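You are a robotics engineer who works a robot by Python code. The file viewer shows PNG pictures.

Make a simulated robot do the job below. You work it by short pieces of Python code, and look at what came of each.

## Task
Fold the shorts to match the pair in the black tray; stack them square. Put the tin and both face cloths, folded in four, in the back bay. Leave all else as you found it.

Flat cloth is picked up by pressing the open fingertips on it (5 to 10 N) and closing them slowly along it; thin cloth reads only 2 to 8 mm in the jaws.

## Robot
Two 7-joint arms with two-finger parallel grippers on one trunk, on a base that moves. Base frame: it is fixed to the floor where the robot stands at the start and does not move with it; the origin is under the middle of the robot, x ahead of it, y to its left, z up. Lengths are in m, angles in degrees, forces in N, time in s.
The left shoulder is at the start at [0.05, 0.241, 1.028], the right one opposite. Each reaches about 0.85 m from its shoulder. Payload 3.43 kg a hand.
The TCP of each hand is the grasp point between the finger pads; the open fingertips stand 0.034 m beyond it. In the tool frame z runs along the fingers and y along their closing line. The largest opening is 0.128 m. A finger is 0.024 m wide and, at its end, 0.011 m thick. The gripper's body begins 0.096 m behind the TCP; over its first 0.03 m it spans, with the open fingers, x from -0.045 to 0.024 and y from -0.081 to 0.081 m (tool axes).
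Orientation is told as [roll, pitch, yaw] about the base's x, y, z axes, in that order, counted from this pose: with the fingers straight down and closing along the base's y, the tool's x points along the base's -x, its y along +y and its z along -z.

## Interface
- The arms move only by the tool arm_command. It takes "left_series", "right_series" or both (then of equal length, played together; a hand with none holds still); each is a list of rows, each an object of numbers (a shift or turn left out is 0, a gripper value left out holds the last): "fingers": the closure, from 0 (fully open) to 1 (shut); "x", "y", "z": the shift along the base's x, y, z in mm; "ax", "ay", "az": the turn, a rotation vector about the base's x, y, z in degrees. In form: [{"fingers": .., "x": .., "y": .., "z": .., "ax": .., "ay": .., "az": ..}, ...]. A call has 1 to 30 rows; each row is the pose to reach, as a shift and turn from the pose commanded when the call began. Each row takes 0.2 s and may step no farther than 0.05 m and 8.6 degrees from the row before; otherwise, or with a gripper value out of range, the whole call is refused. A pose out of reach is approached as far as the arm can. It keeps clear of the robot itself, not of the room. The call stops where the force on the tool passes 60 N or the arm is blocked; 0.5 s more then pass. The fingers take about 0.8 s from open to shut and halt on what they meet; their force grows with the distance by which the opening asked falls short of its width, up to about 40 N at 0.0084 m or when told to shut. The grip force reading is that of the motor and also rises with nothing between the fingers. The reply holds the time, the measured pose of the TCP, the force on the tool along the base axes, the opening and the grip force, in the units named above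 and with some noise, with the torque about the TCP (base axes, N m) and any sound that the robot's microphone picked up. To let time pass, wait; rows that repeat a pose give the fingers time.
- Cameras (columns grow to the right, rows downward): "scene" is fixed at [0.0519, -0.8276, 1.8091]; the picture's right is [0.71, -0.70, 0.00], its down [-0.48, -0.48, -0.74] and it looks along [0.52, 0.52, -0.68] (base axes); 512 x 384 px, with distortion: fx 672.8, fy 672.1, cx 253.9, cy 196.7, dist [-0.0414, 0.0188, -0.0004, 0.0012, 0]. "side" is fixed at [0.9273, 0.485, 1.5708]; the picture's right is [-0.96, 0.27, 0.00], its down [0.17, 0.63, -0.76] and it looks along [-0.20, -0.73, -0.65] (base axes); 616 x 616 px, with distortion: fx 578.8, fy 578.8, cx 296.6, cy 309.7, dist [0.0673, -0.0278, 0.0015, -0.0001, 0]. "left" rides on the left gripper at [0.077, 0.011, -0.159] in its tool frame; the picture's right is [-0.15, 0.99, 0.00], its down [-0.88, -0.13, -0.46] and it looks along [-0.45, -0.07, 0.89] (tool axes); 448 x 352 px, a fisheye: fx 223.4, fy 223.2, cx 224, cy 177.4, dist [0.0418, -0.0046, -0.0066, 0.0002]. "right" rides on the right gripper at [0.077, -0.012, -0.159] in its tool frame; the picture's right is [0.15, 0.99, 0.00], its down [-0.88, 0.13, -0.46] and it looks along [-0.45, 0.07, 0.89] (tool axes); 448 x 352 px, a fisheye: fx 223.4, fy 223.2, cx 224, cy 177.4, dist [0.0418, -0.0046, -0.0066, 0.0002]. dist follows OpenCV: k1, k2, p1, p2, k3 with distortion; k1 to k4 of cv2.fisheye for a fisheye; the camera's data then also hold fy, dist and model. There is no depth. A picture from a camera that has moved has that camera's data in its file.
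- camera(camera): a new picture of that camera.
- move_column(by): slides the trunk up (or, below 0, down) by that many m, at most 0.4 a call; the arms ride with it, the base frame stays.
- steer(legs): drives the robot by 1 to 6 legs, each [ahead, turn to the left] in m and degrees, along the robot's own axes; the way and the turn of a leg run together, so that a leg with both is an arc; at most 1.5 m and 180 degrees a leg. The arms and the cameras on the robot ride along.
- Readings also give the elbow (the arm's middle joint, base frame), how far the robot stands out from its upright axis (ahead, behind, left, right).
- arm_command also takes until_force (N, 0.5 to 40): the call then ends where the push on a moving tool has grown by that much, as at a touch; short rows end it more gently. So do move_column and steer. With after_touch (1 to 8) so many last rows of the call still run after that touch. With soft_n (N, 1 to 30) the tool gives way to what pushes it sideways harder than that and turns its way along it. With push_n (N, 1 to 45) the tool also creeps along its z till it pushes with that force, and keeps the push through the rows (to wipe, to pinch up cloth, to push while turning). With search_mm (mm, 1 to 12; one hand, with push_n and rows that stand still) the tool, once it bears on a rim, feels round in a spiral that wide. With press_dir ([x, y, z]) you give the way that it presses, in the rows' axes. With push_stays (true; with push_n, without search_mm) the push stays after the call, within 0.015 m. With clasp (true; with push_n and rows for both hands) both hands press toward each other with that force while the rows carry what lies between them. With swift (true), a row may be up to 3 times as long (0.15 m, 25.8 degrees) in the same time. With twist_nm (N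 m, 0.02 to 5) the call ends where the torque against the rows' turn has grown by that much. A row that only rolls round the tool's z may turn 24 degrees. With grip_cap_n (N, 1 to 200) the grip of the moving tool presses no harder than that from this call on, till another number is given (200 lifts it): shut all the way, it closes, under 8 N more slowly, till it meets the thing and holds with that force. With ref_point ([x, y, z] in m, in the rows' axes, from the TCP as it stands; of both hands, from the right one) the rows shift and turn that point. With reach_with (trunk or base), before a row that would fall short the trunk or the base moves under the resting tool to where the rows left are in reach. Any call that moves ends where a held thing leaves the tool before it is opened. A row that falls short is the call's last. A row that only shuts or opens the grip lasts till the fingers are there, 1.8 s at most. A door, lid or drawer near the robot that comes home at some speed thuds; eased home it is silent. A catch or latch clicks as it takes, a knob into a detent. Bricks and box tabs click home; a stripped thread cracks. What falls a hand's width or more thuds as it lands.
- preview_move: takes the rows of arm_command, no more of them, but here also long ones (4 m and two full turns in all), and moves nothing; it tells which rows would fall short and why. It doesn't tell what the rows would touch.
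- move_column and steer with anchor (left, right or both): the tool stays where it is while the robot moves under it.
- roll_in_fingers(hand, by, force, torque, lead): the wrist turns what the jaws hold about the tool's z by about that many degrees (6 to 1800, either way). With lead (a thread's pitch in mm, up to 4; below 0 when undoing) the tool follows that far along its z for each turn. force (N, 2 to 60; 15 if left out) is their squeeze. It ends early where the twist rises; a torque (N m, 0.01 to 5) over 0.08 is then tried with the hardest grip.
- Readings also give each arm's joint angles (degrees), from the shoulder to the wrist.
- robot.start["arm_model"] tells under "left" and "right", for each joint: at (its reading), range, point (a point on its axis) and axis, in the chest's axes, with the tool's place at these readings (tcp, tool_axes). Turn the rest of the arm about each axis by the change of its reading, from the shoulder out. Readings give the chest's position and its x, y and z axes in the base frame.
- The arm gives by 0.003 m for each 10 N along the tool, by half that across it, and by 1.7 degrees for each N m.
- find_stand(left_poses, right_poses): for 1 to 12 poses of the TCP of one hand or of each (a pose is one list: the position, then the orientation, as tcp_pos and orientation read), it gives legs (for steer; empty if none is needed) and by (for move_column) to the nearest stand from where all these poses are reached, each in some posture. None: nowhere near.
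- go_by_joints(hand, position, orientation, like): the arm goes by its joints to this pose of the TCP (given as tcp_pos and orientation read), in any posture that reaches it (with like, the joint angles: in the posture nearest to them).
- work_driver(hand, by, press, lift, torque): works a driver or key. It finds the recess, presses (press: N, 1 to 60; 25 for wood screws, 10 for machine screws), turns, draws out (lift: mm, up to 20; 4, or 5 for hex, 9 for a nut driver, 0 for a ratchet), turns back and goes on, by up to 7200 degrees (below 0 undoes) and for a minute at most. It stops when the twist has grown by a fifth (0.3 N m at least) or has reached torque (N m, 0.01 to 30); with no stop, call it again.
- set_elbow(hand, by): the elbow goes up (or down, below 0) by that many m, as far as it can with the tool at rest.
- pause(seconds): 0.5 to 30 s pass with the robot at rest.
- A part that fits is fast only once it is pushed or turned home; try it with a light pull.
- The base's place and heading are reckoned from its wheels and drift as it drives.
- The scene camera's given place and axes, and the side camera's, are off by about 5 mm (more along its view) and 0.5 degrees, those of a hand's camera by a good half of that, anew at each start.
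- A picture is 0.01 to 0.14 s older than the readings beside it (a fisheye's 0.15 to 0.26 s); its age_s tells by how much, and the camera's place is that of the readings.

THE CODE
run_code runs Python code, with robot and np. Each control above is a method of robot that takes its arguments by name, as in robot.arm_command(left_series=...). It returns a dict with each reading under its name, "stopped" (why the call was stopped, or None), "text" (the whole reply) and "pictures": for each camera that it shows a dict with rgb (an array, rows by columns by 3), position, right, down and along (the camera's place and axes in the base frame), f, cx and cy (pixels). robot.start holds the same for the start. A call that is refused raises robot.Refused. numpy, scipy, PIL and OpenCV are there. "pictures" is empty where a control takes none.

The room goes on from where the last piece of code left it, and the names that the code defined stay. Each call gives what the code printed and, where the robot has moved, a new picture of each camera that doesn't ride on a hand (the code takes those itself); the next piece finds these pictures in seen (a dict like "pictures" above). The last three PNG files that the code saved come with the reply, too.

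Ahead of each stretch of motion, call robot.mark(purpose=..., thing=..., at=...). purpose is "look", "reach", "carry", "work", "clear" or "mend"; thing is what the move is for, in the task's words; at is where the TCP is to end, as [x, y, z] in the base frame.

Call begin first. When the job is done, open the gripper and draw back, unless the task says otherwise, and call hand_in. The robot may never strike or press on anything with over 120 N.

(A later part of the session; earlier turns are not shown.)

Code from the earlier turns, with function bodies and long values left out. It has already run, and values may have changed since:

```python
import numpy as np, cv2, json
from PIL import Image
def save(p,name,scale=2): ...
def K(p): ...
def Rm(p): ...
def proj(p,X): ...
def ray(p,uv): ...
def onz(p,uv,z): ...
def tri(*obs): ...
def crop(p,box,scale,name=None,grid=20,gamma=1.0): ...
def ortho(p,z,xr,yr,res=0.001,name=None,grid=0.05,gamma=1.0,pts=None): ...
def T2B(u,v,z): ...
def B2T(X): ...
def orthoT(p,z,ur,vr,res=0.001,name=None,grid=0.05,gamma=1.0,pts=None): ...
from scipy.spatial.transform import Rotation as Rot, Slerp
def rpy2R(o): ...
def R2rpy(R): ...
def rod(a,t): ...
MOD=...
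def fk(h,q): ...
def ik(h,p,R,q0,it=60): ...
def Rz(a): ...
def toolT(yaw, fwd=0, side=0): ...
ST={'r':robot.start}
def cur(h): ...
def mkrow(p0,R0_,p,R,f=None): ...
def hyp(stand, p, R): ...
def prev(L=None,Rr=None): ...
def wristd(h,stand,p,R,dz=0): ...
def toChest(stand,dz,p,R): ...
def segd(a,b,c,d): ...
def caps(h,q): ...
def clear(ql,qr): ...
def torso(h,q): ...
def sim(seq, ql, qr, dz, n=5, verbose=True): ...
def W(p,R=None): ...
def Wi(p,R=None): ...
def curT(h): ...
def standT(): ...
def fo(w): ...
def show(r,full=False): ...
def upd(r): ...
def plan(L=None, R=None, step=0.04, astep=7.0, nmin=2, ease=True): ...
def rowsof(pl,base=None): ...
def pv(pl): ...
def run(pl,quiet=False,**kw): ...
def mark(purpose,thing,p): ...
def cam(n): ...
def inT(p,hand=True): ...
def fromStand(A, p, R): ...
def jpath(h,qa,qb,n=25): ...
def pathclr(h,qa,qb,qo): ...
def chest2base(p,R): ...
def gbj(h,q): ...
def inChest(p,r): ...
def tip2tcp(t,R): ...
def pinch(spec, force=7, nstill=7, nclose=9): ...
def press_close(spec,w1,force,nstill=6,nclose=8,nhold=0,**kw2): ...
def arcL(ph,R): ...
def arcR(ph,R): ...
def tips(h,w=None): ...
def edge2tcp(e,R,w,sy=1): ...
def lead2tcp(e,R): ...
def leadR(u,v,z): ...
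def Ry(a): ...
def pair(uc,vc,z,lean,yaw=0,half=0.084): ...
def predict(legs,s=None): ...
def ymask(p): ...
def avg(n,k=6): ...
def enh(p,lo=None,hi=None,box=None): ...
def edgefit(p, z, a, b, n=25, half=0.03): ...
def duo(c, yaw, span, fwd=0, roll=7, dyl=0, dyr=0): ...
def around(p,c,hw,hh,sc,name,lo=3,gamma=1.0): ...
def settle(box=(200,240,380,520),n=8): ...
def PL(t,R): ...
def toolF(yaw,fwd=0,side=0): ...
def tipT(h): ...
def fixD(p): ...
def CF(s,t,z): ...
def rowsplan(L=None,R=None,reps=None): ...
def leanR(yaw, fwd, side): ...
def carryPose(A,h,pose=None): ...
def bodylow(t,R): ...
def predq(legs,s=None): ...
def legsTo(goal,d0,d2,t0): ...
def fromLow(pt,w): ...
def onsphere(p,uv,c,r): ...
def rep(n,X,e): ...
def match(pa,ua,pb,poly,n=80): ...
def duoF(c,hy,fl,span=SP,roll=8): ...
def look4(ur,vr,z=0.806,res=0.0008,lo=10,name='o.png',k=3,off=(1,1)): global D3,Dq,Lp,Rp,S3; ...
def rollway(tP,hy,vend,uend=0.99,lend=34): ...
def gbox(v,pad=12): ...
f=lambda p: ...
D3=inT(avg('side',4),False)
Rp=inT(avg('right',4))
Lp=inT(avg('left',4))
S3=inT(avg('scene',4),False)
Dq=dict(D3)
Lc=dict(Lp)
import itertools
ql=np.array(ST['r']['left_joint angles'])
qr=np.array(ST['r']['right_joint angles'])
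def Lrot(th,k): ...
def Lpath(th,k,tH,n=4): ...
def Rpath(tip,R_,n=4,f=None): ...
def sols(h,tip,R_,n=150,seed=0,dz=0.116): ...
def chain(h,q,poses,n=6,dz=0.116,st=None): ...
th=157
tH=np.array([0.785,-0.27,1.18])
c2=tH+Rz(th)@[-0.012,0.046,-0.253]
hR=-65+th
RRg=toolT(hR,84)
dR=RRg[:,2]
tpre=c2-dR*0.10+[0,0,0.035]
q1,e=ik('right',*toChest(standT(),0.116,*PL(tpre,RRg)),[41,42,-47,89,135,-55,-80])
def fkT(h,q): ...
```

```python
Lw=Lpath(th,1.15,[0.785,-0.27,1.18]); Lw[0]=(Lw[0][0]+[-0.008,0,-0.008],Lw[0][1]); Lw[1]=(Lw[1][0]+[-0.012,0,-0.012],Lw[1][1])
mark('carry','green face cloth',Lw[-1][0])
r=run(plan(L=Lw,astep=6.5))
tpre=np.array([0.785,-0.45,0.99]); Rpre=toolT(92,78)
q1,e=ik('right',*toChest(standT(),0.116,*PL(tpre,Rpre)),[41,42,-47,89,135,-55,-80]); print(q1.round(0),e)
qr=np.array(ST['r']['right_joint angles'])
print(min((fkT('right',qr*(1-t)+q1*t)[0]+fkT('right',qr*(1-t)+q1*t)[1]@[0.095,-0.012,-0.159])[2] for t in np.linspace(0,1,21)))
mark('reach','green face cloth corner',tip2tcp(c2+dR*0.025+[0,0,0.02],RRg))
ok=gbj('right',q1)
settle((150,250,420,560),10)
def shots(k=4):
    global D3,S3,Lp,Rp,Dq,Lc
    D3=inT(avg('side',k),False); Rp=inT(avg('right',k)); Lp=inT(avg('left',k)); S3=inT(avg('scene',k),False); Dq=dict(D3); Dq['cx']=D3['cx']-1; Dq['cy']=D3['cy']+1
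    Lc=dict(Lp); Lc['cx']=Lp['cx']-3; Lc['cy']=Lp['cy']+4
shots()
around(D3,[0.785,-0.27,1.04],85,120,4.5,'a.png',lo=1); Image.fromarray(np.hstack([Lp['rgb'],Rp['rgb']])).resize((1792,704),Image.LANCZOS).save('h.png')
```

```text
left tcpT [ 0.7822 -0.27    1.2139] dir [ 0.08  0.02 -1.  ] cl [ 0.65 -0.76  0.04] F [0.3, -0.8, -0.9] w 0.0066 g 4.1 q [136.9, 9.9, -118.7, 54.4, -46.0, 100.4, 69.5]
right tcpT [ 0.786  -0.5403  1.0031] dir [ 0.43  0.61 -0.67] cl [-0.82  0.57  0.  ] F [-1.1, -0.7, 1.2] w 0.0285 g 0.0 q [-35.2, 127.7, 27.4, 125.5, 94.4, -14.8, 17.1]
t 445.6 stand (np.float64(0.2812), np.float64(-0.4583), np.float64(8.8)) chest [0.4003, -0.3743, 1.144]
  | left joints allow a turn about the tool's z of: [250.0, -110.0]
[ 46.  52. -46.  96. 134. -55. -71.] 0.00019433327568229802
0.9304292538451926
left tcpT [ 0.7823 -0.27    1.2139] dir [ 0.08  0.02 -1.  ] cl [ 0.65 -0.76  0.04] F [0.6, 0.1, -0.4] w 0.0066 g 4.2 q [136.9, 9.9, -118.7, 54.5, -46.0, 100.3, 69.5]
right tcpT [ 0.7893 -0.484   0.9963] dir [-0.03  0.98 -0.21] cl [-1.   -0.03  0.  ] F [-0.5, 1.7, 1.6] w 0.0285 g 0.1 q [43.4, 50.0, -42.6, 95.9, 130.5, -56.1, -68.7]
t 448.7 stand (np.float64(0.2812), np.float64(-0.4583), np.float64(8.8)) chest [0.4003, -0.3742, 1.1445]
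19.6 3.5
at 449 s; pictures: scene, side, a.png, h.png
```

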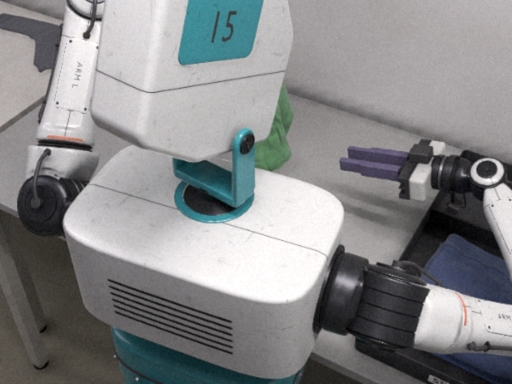

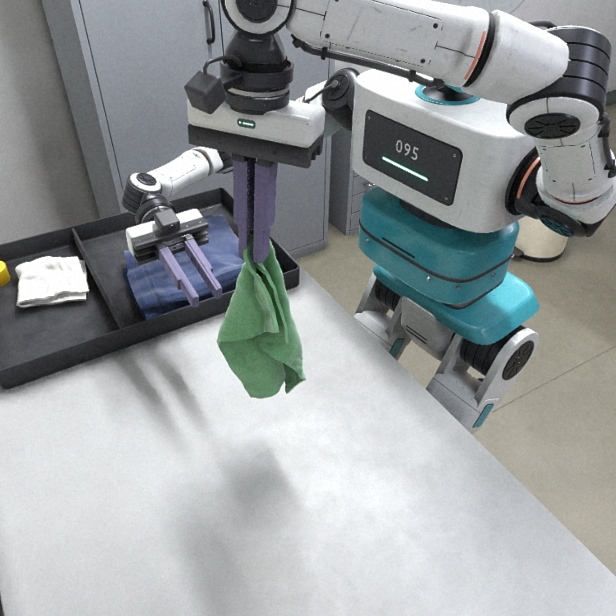

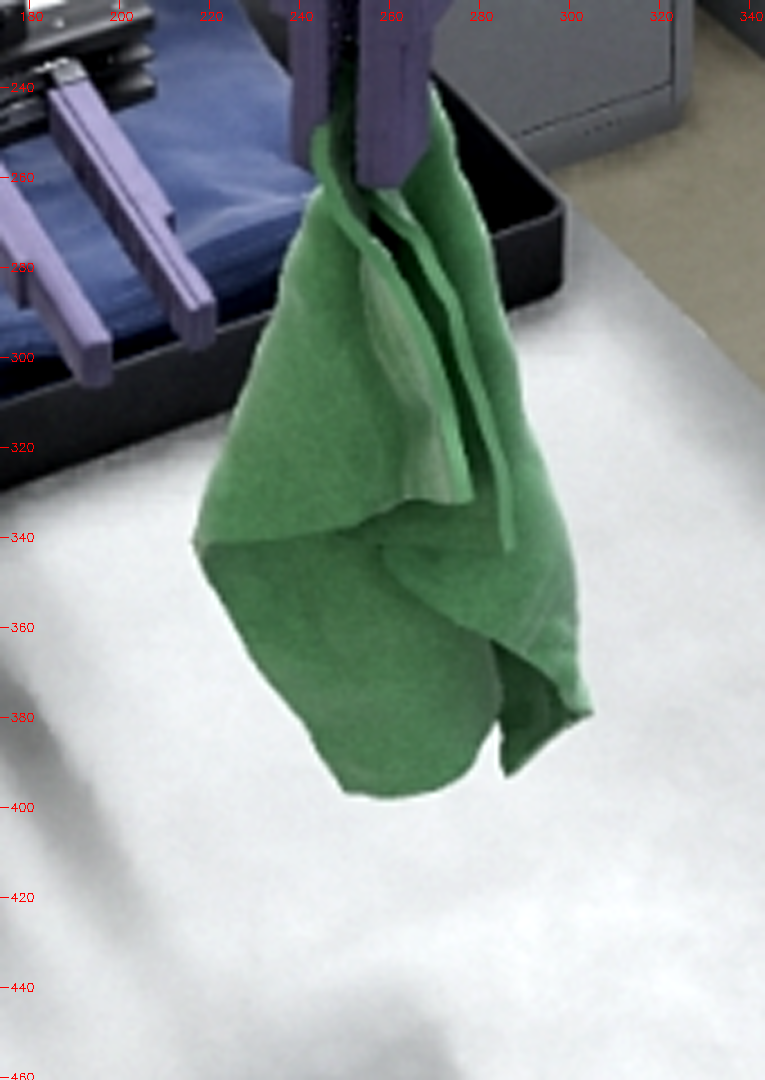

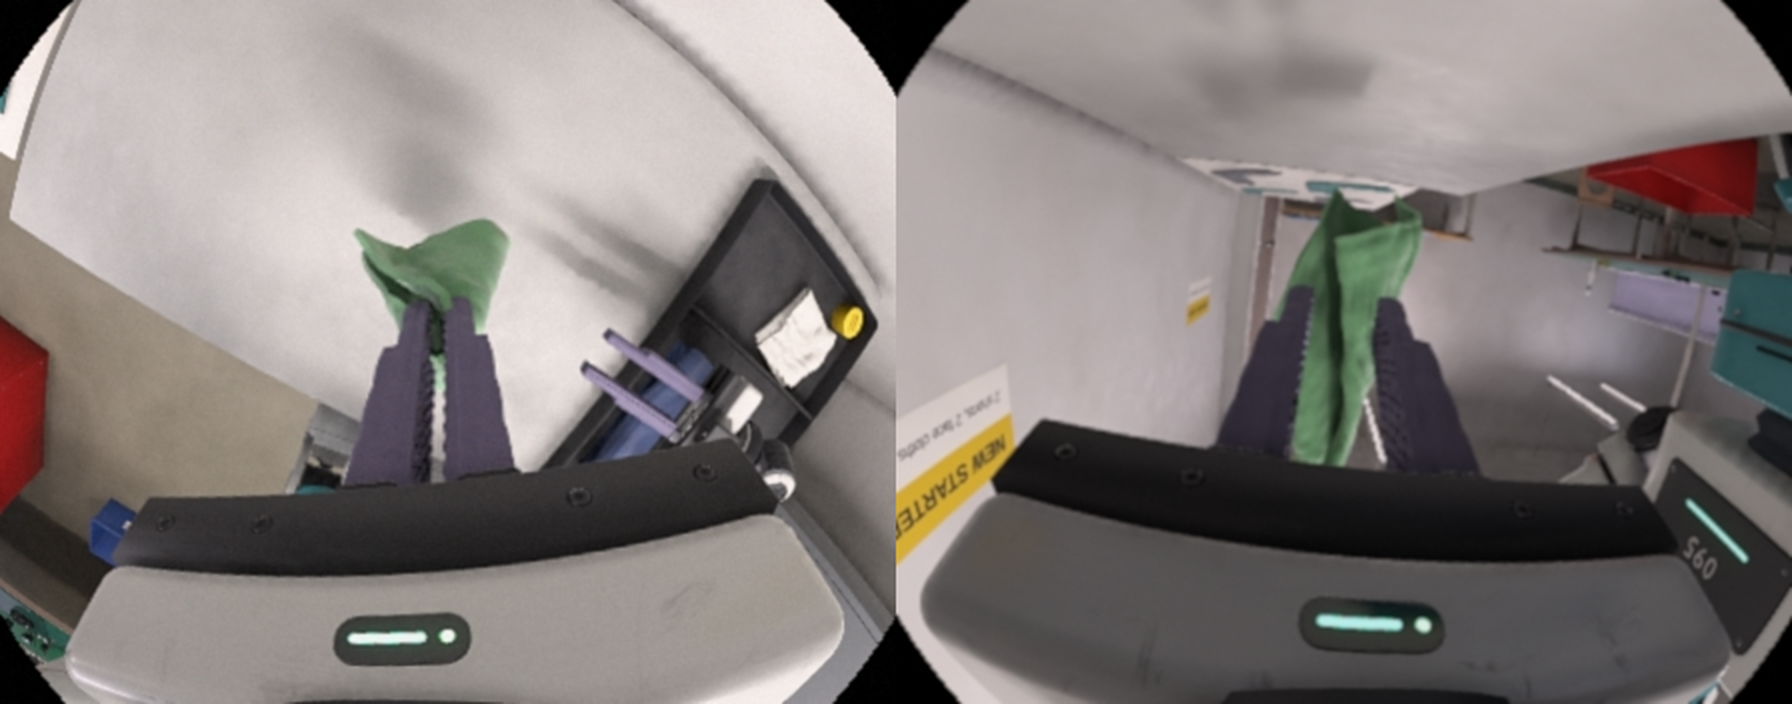

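```python
a=crop(enh(Rp,1,box=(185,80,275,240)),(180,80,280,240),6.5,None,grid=10); b=crop(enh(Dq,1,box=(210,310,310,410)),(210,290,310,410),6.5,None,grid=10)
c=np.zeros((a.shape[0],b.shape[1],3),np.uint8); c[:b.shape[0]]=b
Image.fromarray(np.hstack([a,c])).save('a.png')
a=crop(enh(Lp,1,box=(170,100,265,190)),(170,100,265,190),7,None,grid=10); b=crop(enh(S3,1,box=(240,80,320,170)),(240,85,320,175),7,None,grid=10)
Image.fromarray(np.hstack([a,b])).save('b.png')
print(proj(Dq,tipT('left')),proj(Dq,tipT('right')),proj(S3,tipT('right')),proj(Lc,tipT('right')))
p,R=curT('right'); print([proj(Dq,p+R@[0,y,0.034]).round(1) for y in(0.02,-0.02)],[proj(S3,p+R@[0,y,0.034]).round(1) for y in(0.02,-0.02)],[proj(Lc,p+R@[0,y,0.034]).round(1) for y in(0.02,-0.02)])
```

```text
[[253.20799541 255.74929242]] [[205.18435597 297.82825911]] [[342.65446901 159.24490385]] [[297.34591832 178.06758449]]
[array([[216.6, 293.6]]), array([[193.5, 302.1]])] [array([[338.5, 165.1]]), array([[346.7, 153.5]])] [array([[291.5, 186.2]]), array([[303.2, 169.8]])]
at 449 s; pictures: a.png, b.png
```

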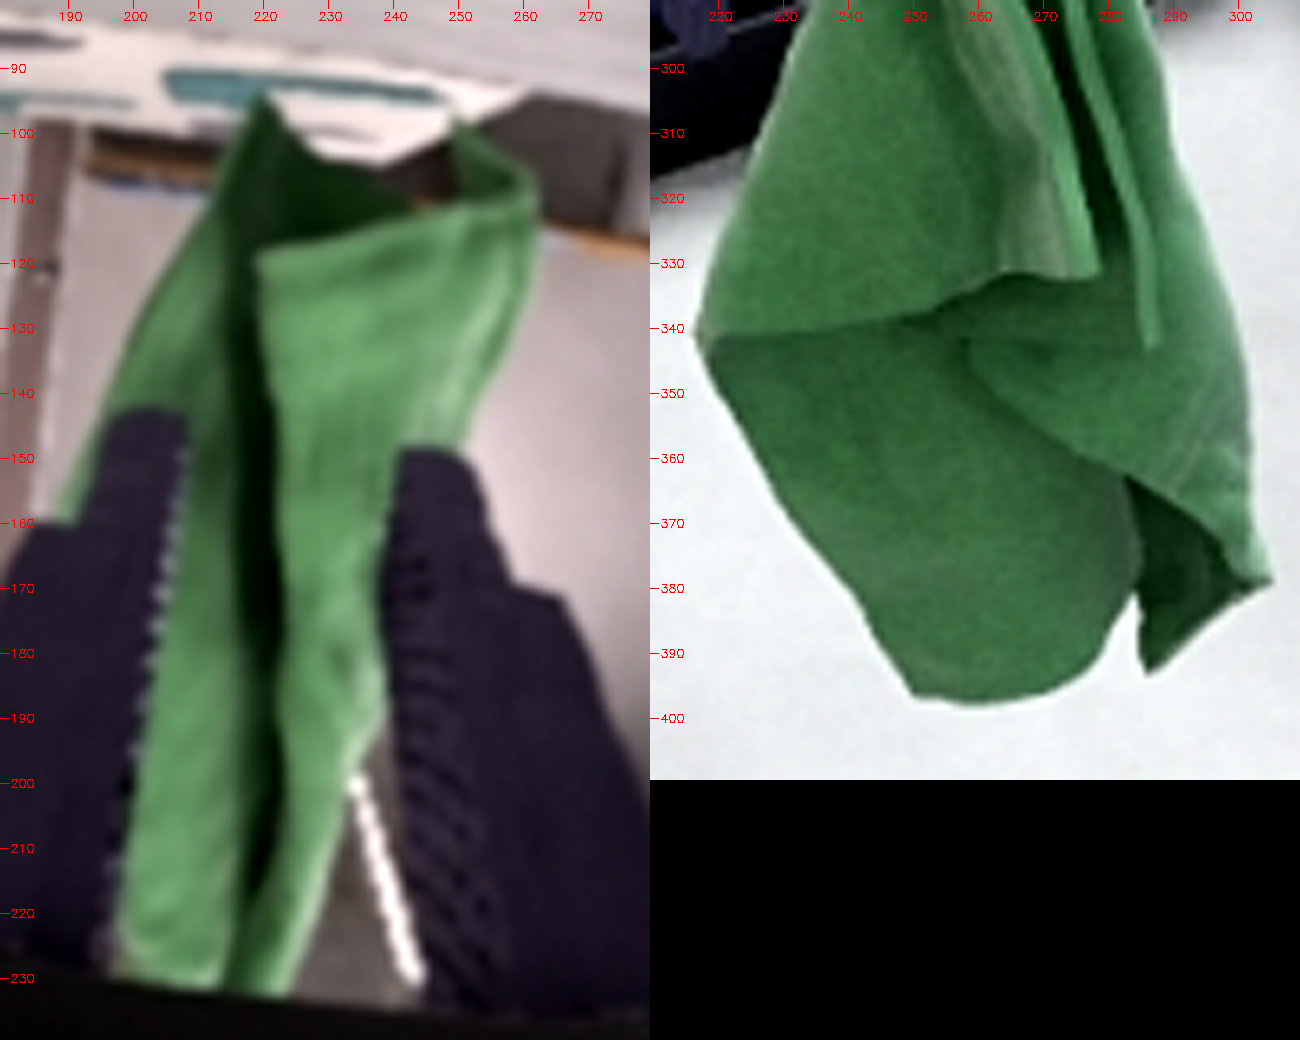

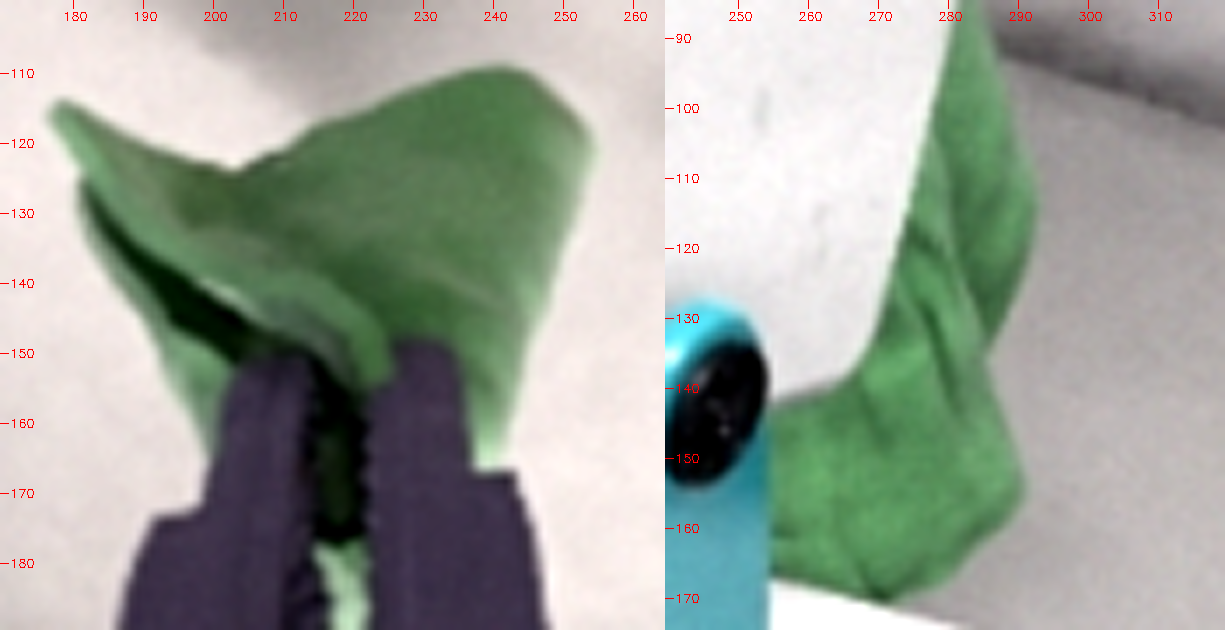

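```python
F={'D':(Dq,[(250,396.5),(216,341),(279,332),(287,343),(286,393),(305,379),(258,342)]),'L':(Lc,[(177,115),(181,125),(242,109),(254,120),(203,124)]),'R':(Rp,[(220,94),(219,119),(261,110),(250,98),(190,158)]),'S':(S3,[(291,155),(271,170),(292,114)])}
for a,b in itertools.combinations(F,2):
    for ua in F[a][1]:
        for ub in F[b][1]:
            X,e=tri((F[a][0],ua),(F[b][0],ub))
            if max(e)<0.005 and 0.85<X[2]<1.2 and abs(X[0]-0.79)<0.15 and abs(X[1]+0.27)<0.15: print(a,ua,b,ub,X.round(3),e)
pb=[(250,396.5),(260,398),(270,396.5),(278,391),(284,381),(285,372),(283,363)]
for uv in [(222,97),(226,103),(233,107),(240,110)]: print('bottom',uv,match(Rp,uv,Dq,pb))
pu=[(250,396.5),(242,382),(230,366),(216,341)]
for uv in [(216,102),(211,113),(203,128),(196,145),(190,158)]: print('up',uv,match(Rp,uv,Dq,pu))
pc=[(305,379),(296,385),(286,393)]
for uv in [(260,106),(255,101),(250,98)]: print('c3',uv,match(Rp,uv,Dq,pc))
```

```text
D (216, 341) L (242, 109) [ 0.838 -0.276  1.063] [0.0022, 0.0022]
D (216, 341) L (254, 120) [ 0.832 -0.303  1.037] [0.0007, 0.0007]
D (279, 332) L (177, 115) [ 0.788 -0.206  1.111] [0.0012, 0.0012]
D (279, 332) L (181, 125) [ 0.78  -0.217  1.1  ] [0.0011, 0.0011]
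D (287, 343) L (177, 115) [ 0.782 -0.204  1.091] [0.004, 0.004]
D (287, 343) L (181, 125) [ 0.774 -0.215  1.079] [0.0016, 0.0016]
D (258, 342) L (203, 124) [ 0.794 -0.241  1.07 ] [0.004, 0.004]
D (250, 396.5) R (220, 94) [ 0.794 -0.292  0.915] [0.001, 0.001]
D (250, 396.5) R (190, 158) [ 0.837 -0.189  1.043] [0.0007, 0.0007]
D (216, 341) R (220, 94) [ 0.796 -0.411  0.929] [0.0032, 0.0032]
D (216, 341) R (219, 119) [ 0.798 -0.389  0.953] [0.0031, 0.0031]
D (216, 341) R (190, 158) [ 0.826 -0.321  1.019] [0.0016, 0.0016]
D (286, 393) R (250, 98) [ 0.743 -0.274  0.911] [0.0005, 0.0005]
D (305, 379) R (261, 110) [ 0.716 -0.267  0.93 ] [0.0039, 0.0039]
D (258, 342) R (261, 110) [ 0.741 -0.369  0.936] [0.0019, 0.0019]
D (250, 396.5) S (271, 170) [ 0.786 -0.3    0.901] [0.0039, 0.0039]
D (216, 341) S (292, 114) [ 0.826 -0.318  1.023] [0.0005, 0.0005]
D (279, 332) S (271, 170) [ 0.714 -0.338  0.969] [0.0032, 0.0032]
L (181, 125) R (250, 98) [ 0.736 -0.207  0.903] [0.004, 0.004]
L (242, 109) R (190, 158) [ 0.833 -0.28   1.026] [0.003, 0.003]
L (254, 120) R (190, 158) [ 0.83  -0.307  1.021] [0.0018, 0.0018]
L (254, 120) S (291, 155) [ 0.829 -0.325  0.92 ] [0.0048, 0.0048]
L (254, 120) S (292, 114) [ 0.834 -0.311  1.016] [0.0032, 0.0032]
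R (219, 119) S (291, 155) [ 0.792 -0.338  0.953] [0.0019, 0.0019]
R (190, 158) S (292, 114) [ 0.829 -0.317  1.02 ] [0.0011, 0.0011]
bottom (222, 97) (array([ 0.79079729, -0.28635799,  0.91820223]), (np.float64(0.0001), array([253., 397.])))
bottom (226, 103) (array([ 0.78195479, -0.27192633,  0.92596911]), (np.float64(0.0002), array([263., 398.])))
bottom (233, 107) (array([ 0.76863831, -0.26594368,  0.93059998]), (np.float64(0.0002), array([273., 395.])))
bottom (240, 110) (array([ 0.75619431, -0.26832638,  0.9340232 ]), (np.float64(0.0002), array([279., 389.])))
up (216, 102) (array([ 0.79837352, -0.28157806,  0.92763368]), (np.float64(0.0009), array([250., 396.])))
up (211, 113) (array([ 0.80435905, -0.26669362,  0.94634557]), (np.float64(0.0005), array([250., 396.])))
up (203, 128) (array([ 0.81467849, -0.24359527,  0.97504201]), (np.float64(0.0008), array([250., 396.])))
up (196, 145) (array([ 0.82502481, -0.22668695,  1.00973167]), (np.float64(0.0), array([247., 391.])))
up (190, 158) (array([ 0.8327862 , -0.24132352,  1.03366429]), (np.float64(0.0), array([235., 373.])))
c3 (260, 106) (array([ 0.72372658, -0.27256338,  0.92163143]), (np.float64(0.0), array([297., 384.])))
c3 (255, 101) (array([ 0.73392026, -0.2741036 ,  0.91478651]), (np.float64(0.0), array([291., 389.])))
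c3 (250, 98) (array([ 0.74267808, -0.27364498,  0.9113363 ]), (np.float64(0.0005), array([286., 393.])))
at 449 s; pictures: none, as the robot has not moved
```

```python
tl=tipT('left'); Rl=curT('left')[1]; M=Rz(-20); tl2=tl+[0,0,0.006]
C2=tl2+M@(np.array([0.794,-0.292,0.915])-tl); eb=M@np.array([-0.47,0.78,0.43]); eu=M@np.array([0.30,-0.23,0.925])
tG=C2+0.021*eb+0.016*eu; RRg=toolT(100,88); dR=RRg[:,2]; print(C2,tG)
pl=plan(L=[PL(tl2,M@Rl)],R=[PL(tG-dR*0.075+[0.003,0,0],RRg)+(fo(0.024),)],step=0.02,astep=3); print(len(pl['left']),pv(pl))
print(robot.preview_move(**rowsof({'right':[pl['right'][-1],PL(tG,RRg)+(0.8,)]}))['text'])
r=run(pl)
settle((150,250,420,560),12); shots()
a=crop(enh(Rp,1,box=(185,80,275,240)),(175,80,285,240),6.5,None,grid=10); b=crop(enh(Dq,1,box=(210,310,310,410)),(190,290,310,410),6.5,None,grid=10)
c=np.zeros((a.shape[0],b.shape[1],3),np.uint8); c[:b.shape[0]]=b
Image.fromarray(np.hstack([a,c])).save('a.png')
a=crop(enh(Lp,1,box=(170,90,275,190)),(170,90,280,190),6,None,grid=10); b=crop(enh(S3,1,box=(240,80,330,200)),(240,100,340,200),6,None,grid=10)
Image.fromarray(np.hstack([a,b])).save('b.png')
print(proj(Rp,C2),proj(Dq,C2))
```

```text
[ 0.78574614 -0.29367971  0.921     ] [ 0.78532555 -0.28001158  0.94483   ]
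9 every row is in reach
every row is in reach
left tcpT [ 0.7828 -0.2687  1.2199] dir [ 0.08 -0.01 -1.  ] cl [ 0.35 -0.94  0.04] F [2.0, 0.0, -1.1] w 0.0066 g 4.3 q [135.1, 10.9, -114.7, 52.8, -48.3, 102.3, 49.8]
right tcpT [ 0.8069 -0.3877  0.9483] dir [-0.18  0.98 -0.03] cl [-0.98 -0.18 -0.  ] F [-2.7, 0.6, 1.0] w 0.0255 g 0.0 q [44.5, 26.9, -44.8, 71.7, 132.7, -64.3, -85.7]
t 451.3 stand (np.float64(0.2812), np.float64(-0.4583), np.float64(8.8)) chest [0.4003, -0.3742, 1.145]
  | left joints allow a turn about the tool's z of: [230.0, -130.0]
  | right joints allow a turn about the tool's z of: [270.0, -90.0]
24.0 35.2 23.1 16.7 3.7 
[[230.80479862 118.50916094]] [[253.67796463 391.1292432 ]]
at 452 s; pictures: scene, side, a.png, b.png
```

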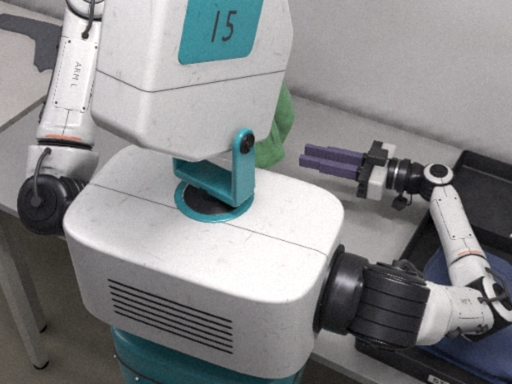

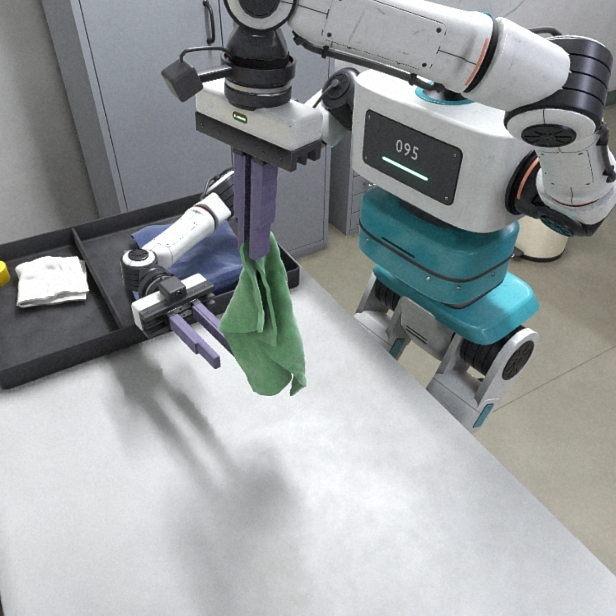

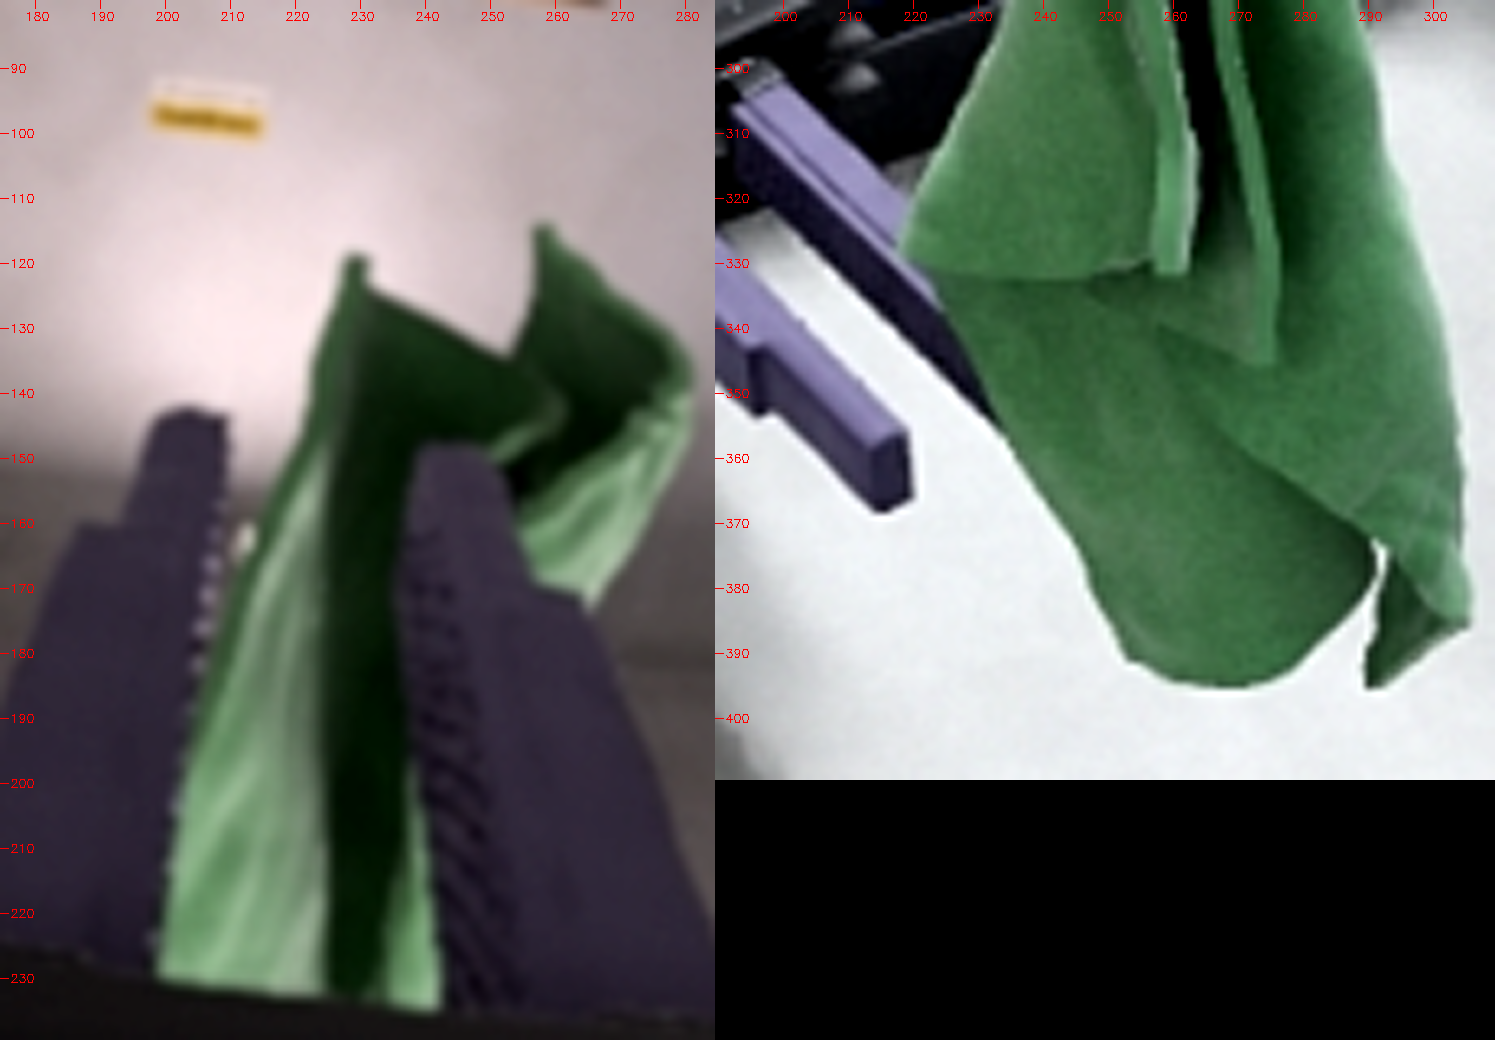

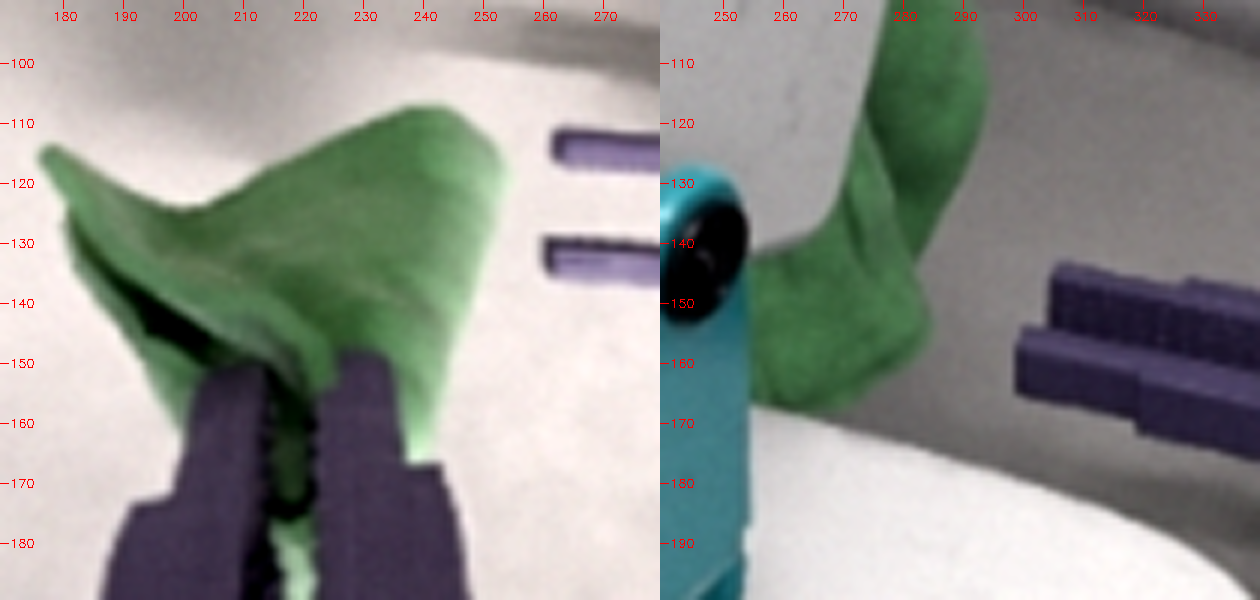

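```python
p,R=curT('right'); w=0.0255
print('side',proj(Dq,p+R@[0,-(w/2+0.0055),0.034]),'scene',proj(S3,p+R@[0,-(w/2+0.0055),0.034]),proj(S3,p+R@[0,(w/2+0.0055),0.034]),'R',[proj(Rp,p+R@[0.012,y,0.034]).round(1) for y in (w/2,-w/2)])
tf=lambda X:(R.T@(X-p)-[0,0,0.034]).round(4)
X,e=tri((Dq,(252.5,391)),(Rp,(229.5,118.5))); print('C2',X,e,tf(X))
pu=[(229.5,118.5),(225,132),(221,146),(212,166),(205,190),(200,220)]
for uv in [(249,385),(245,374),(240,365),(233,355)]:
    X,e=match(Dq,uv,Rp,pu); print('up',X.round(3),e,tf(X))
pb=[(252.5,391),(260,394.5),(268,395.5),(278,393),(286,386),(291,378)]
for uv in [(232,124),(238,127),(245,131),(253,135),(260,142)]:
    X,e=match(Rp,uv,Dq,pb); print('bottom',X.round(3),e,tf(X))
X=tl2+M@(np.array([0.793,-0.338,0.953])-tl); print('round fold',X,tf(X),proj(S3,X),proj(Rp,X))
```

```text
side [[215.61154486 362.70221751]] scene [[302.903682   151.13211013]] [[297.45111338 161.80094782]] R [array([[239.8, 147.1]]), array([[212.1, 143.2]])]
C2 [ 0.78734437 -0.29457532  0.92110938] [0.0002, 0.0002] [0.024 0.003 0.062]
up [ 0.79  -0.298  0.933] (np.float64(0.0), array([226., 129.])) [0.0126 0.0005 0.0574]
up [ 0.794 -0.301  0.956] (np.float64(0.0001), array([220., 148.])) [-0.0104 -0.003   0.0535]
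up [ 0.801 -0.301  0.978] (np.float64(0.0001), array([212., 165.])) [-0.0325 -0.0094  0.0516]
up [ 0.805 -0.312  0.99 ] (np.float64(0.0001), array([209., 178.])) [-0.044  -0.0118  0.039 ]
bottom [ 0.776 -0.267  0.933] (np.float64(0.0001), array([268., 395.])) [0.0113 0.0088 0.091 ]
bottom [ 0.766 -0.261  0.937] (np.float64(0.0001), array([276., 394.])) [0.0069 0.0178 0.0985]
bottom [ 0.755 -0.26   0.942] (np.float64(0.0001), array([283., 389.])) [0.002  0.0286 0.1013]
bottom [ 0.744 -0.264  0.945] (np.float64(0.0001), array([288., 383.])) [-0.0014  0.0401  0.0993]
bottom [ 0.736 -0.267  0.951] (np.float64(0.0028), array([291., 378.])) [-0.0067  0.0489  0.0967]
round fold [ 0.76907352 -0.33656355  0.959     ] [-0.0126  0.0282  0.0226] [[285.19618693 157.63127572]] [[248.69700001 163.8912574 ]]
at 452 s; pictures: none, as the robot has not moved
```

```python
tG=tipT('right')+R@np.array([0.003,-0.002,0.081])
mark('reach','green face cloth corner',tip2tcp(tG,R))
pl=plan(R=[PL(tG,R)],step=0.018); pl['right']+= [pl['right'][-1][:2]+(1.0,)]*3
r=run(pl); shots(3)
a=crop(enh(Rp,1,box=(185,80,275,240)),(175,80,285,240),6.5,None,grid=10); b=crop(enh(Dq,1,box=(210,310,310,410)),(200,300,320,420),6.5,None,grid=10)
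c=np.zeros((a.shape[0],b.shape[1],3),np.uint8); c[:b.shape[0]]=b
Image.fromarray(np.hstack([a,c])).save('a.png')
```

```text
left tcpT [ 0.7827 -0.2688  1.22  ] dir [ 0.08 -0.01 -1.  ] cl [ 0.35 -0.94  0.04] F [2.0, 0.1, -1.2] w 0.0066 g 4.7 q [135.2, 10.8, -114.7, 52.6, -48.2, 102.4, 49.8]
right tcpT [ 0.7952 -0.3079  0.9429] dir [-0.17  0.98 -0.03] cl [-0.98 -0.17 -0.  ] F [-2.4, 0.8, 2.4] w 0.0027 g 40.1 q [46.5, 17.8, -49.0, 68.8, 128.9, -57.3, -84.8]
t 454.8 stand (np.float64(0.2812), np.float64(-0.4583), np.float64(8.8)) chest [0.4003, -0.3743, 1.1442]
  | right joints allow a turn about the tool's z of: [270.0, -90.0]
at 455 s; pictures: scene, side, a.png
```

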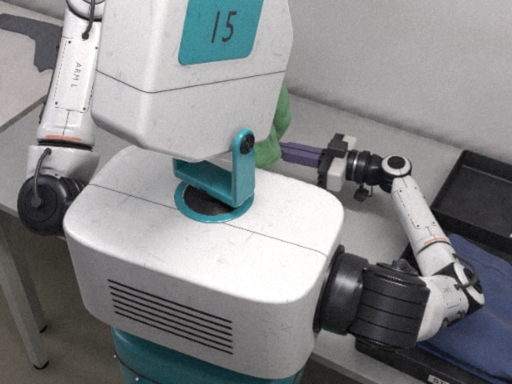

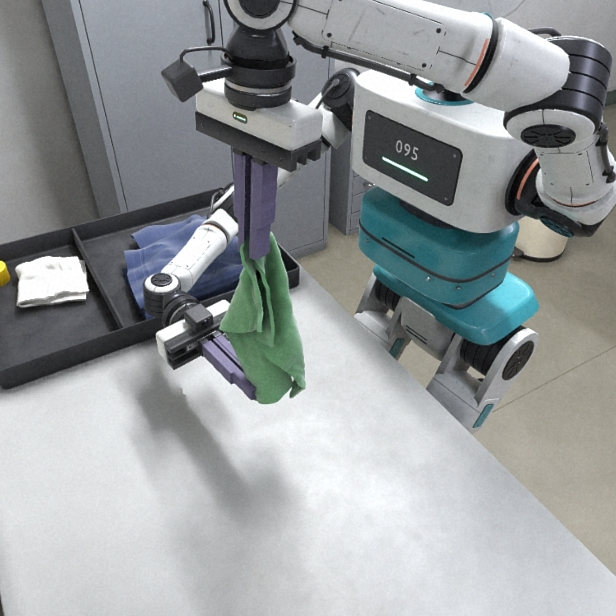

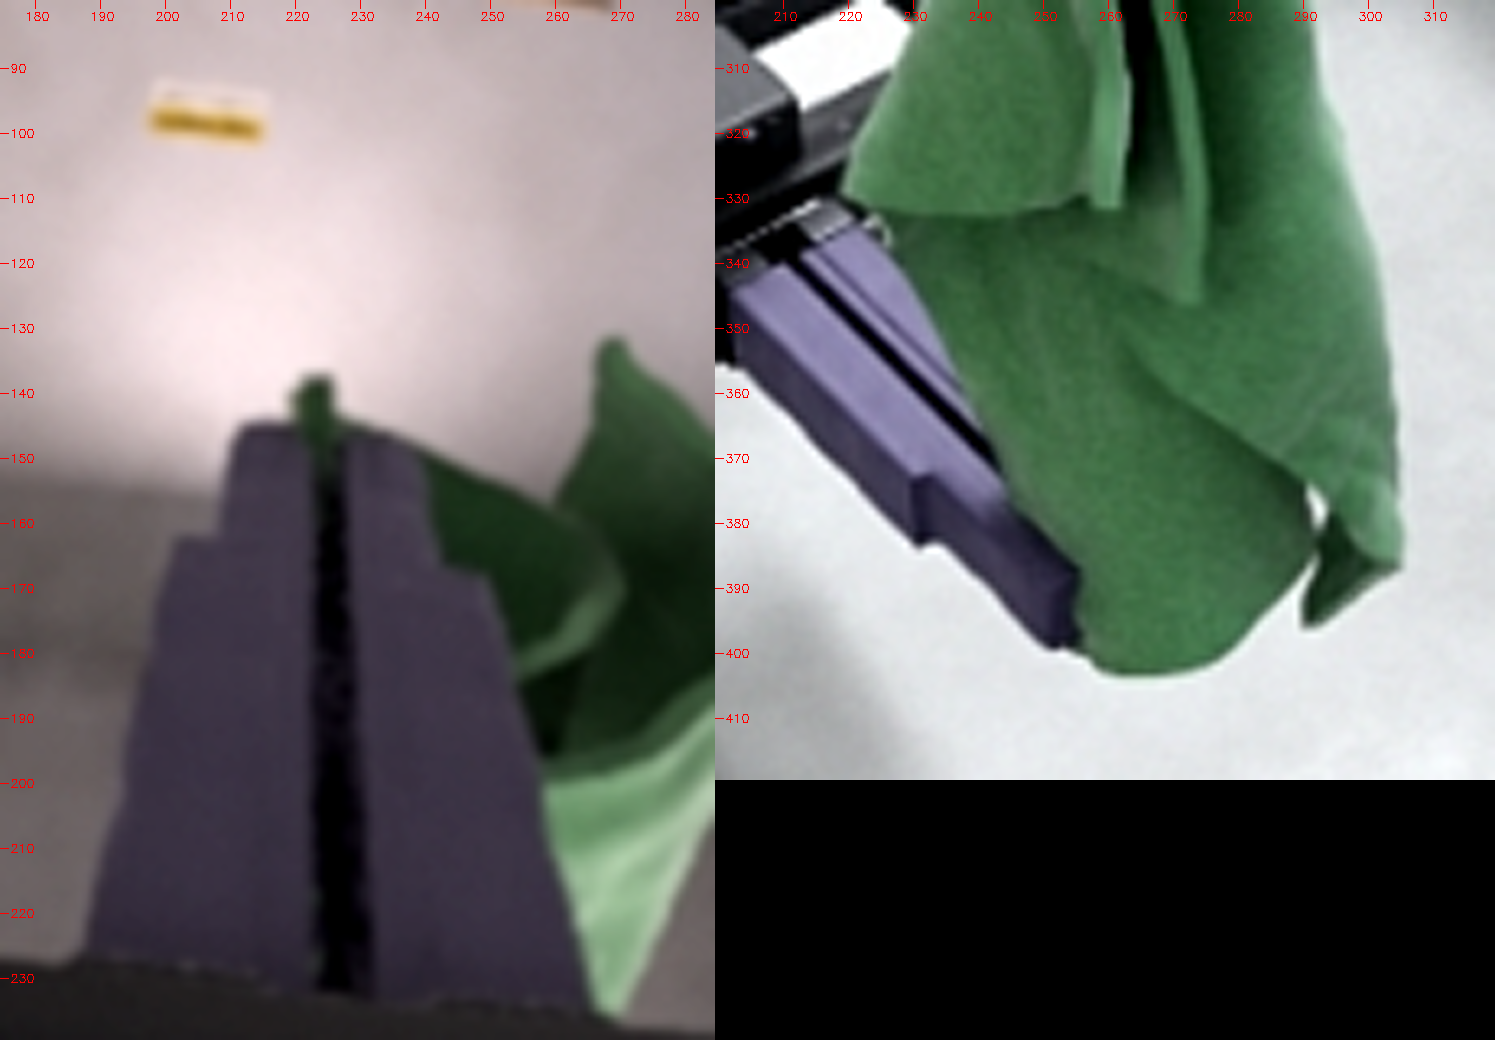

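```python
st=standT(); ql=np.array(ST['r']['left_joint angles']); qr=np.array(ST['r']['right_joint angles'])
Rl=curT('left')[1]; RLe=toolF(-80,78); sl=Slerp([0,1],Rot.from_matrix([Rl,RLe]))
Rw=[PL([0.795,-0.35,1.0],toolT(101,58,-3)),PL([0.80,-0.405,1.07],toolT(106,22,-8)),PL([0.805,-0.42,1.13],toolT(115,-10,-10)),PL([0.805,-0.42,1.155],toolT(122,-28,-10)),PL([0.805,-0.42,1.16],toolT(125,-36,-10))]
Lw=[PL([0.785,-0.225,1.15],sl(0.2).as_matrix()),PL([0.78,-0.205,1.08],sl(0.45).as_matrix()),PL([0.775,-0.225,1.0],sl(0.7).as_matrix())+(1.0,),PL([0.77,-0.225,0.975],sl(0.85).as_matrix())+(fo(0.035),),PL([0.76,-0.19,0.95],RLe)+(fo(0.026),)]
print([np.linalg.norm((a[0]+0.034*a[1][:,2])-(b[0]+0.034*b[1][:,2])).round(3) for a,b in zip(Lw,Rw)])
sim([(st,curT('left'),curT('right'))]+[(st,a[:2],b[:2]) for a,b in zip(Lw,Rw)],ql,qr,0.116,n=4)
pl=plan(L=Lw,R=Rw); print(len(pl['left']),pv(pl))
```

```text
[np.float64(0.196), np.float64(0.201), np.float64(0.236), np.float64(0.268), np.float64(0.315)]
L [ 135.   10. -115.   52.  -48.  102.   49.] 0.000 0.157 | R [ 47.  18. -49.  68. 129. -58. -85.] 0.000 0.163 | clr (np.float64(0.198), 5, 5)
L [ 136.   35. -112.   82.  -55.   81.   38.] 0.000 0.221 | R [ 72.  34. -62.  87. 113. -62. -49.] 0.000 0.24 | clr (np.float64(0.149), 5, 5)
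L [ 125.   60. -109.  102.  -59.   58.   11.] 0.000 0.254 | R [100.  25. -73.  81. 103. -90. -36.] 0.000 0.221 | clr (np.float64(0.135), 5, 5)
L [  98.   68. -102.  102.  -39.   43.  -43.] 0.000 0.252 | R [ 116.    6.  -82.   65.   95. -110.  -48.] 0.000 0.161 | clr (np.float64(0.155), 5, 5)
L [ 83.  65. -94.  91. -21.  52. -78.] 0.000 0.271 | R [ 123.   -2.  -91.   63.   92. -113.  -56.] 0.000 0.131 | clr (np.float64(0.197), 5, 5)
L [  72.   58.  -89.   69.  -12.   75. -104.] 0.000 0.292 | R [ 126.   -5.  -95.   65.   90. -113.  -58.] 0.000 0.122 | clr (np.float64(0.232), 5, 5)
24 every row is in reach
at 455 s; pictures: scene, side
```

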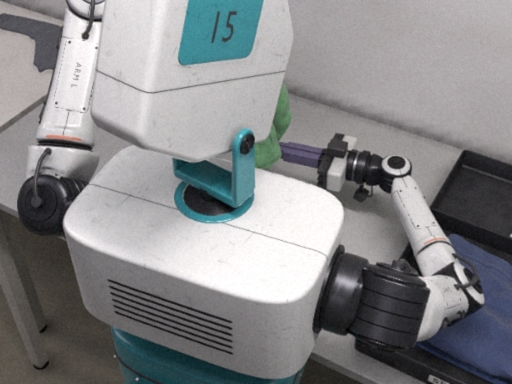

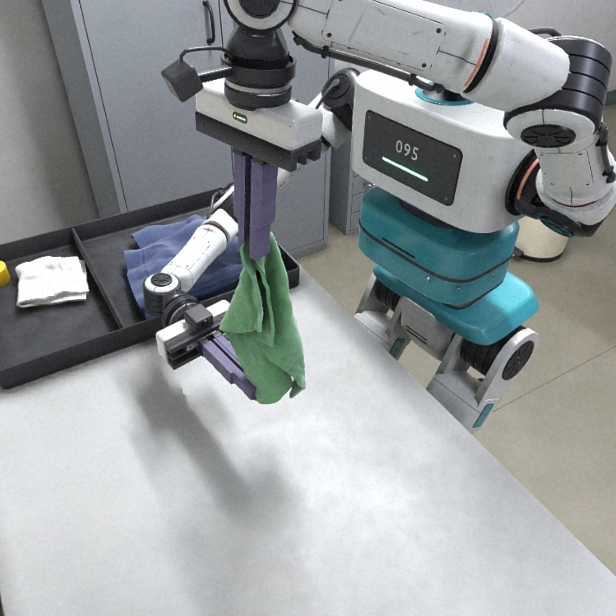

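```python
Lw=[PL([0.785,-0.225,1.15],sl(0.2).as_matrix()),PL([0.78,-0.205,1.08],sl(0.45).as_matrix())+(1.0,),PL([0.775,-0.225,1.0],sl(0.7).as_matrix())+(fo(0.03),),PL([0.77,-0.22,0.975],sl(0.85).as_matrix()),PL([0.76,-0.18,0.95],RLe)]
Rw[-1]=PL([0.805,-0.425,1.16],toolT(125,-34,-10))
pl=plan(L=Lw,R=Rw)
mark('carry','green face cloth',Rw[-1][0])
r=run(pl); settle((130,250,420,560),14); shots()
around(D3,[0.79,-0.38,0.98],95,125,4.2,'a.png',lo=1); Image.fromarray(np.hstack([Lp['rgb'],Rp['rgb']])).resize((1792,704),Image.LANCZOS).save('h.png')
```

```text
left tcpT [ 0.7534 -0.1478  0.9574] dir [ 0.17 -0.96 -0.21] cl [-0.99 -0.17  0.  ] F [6.3, -2.0, -3.4] w 0.0296 g 0.1 q [71.8, 58.5, -87.6, 67.8, -12.8, 76.8, -103.4]
right tcpT [ 0.7892 -0.4123  1.1883] dir [ 0.46 -0.35 -0.82] cl [-0.75 -0.64 -0.15] F [0.7, 0.5, -0.8] w 0.0027 g 40.3 q [132.9, -3.8, -104.6, 66.8, 102.3, -105.3, -58.6]
t 461.1 stand (np.float64(0.2812), np.float64(-0.4583), np.float64(8.8)) chest [0.4003, -0.3742, 1.1439]
  | left joints allow a turn about the tool's z of: [70.0, -290.0]
  | right joints allow a turn about the tool's z of: [240.0, -110.0]
128.7 128.6 134.7 106.0 86.7 104.1 107.8 155.7 125.5 134.9 88.8 93.5 128.1 137.4
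at 466 s; pictures: scene, side, a.png, h.png
```

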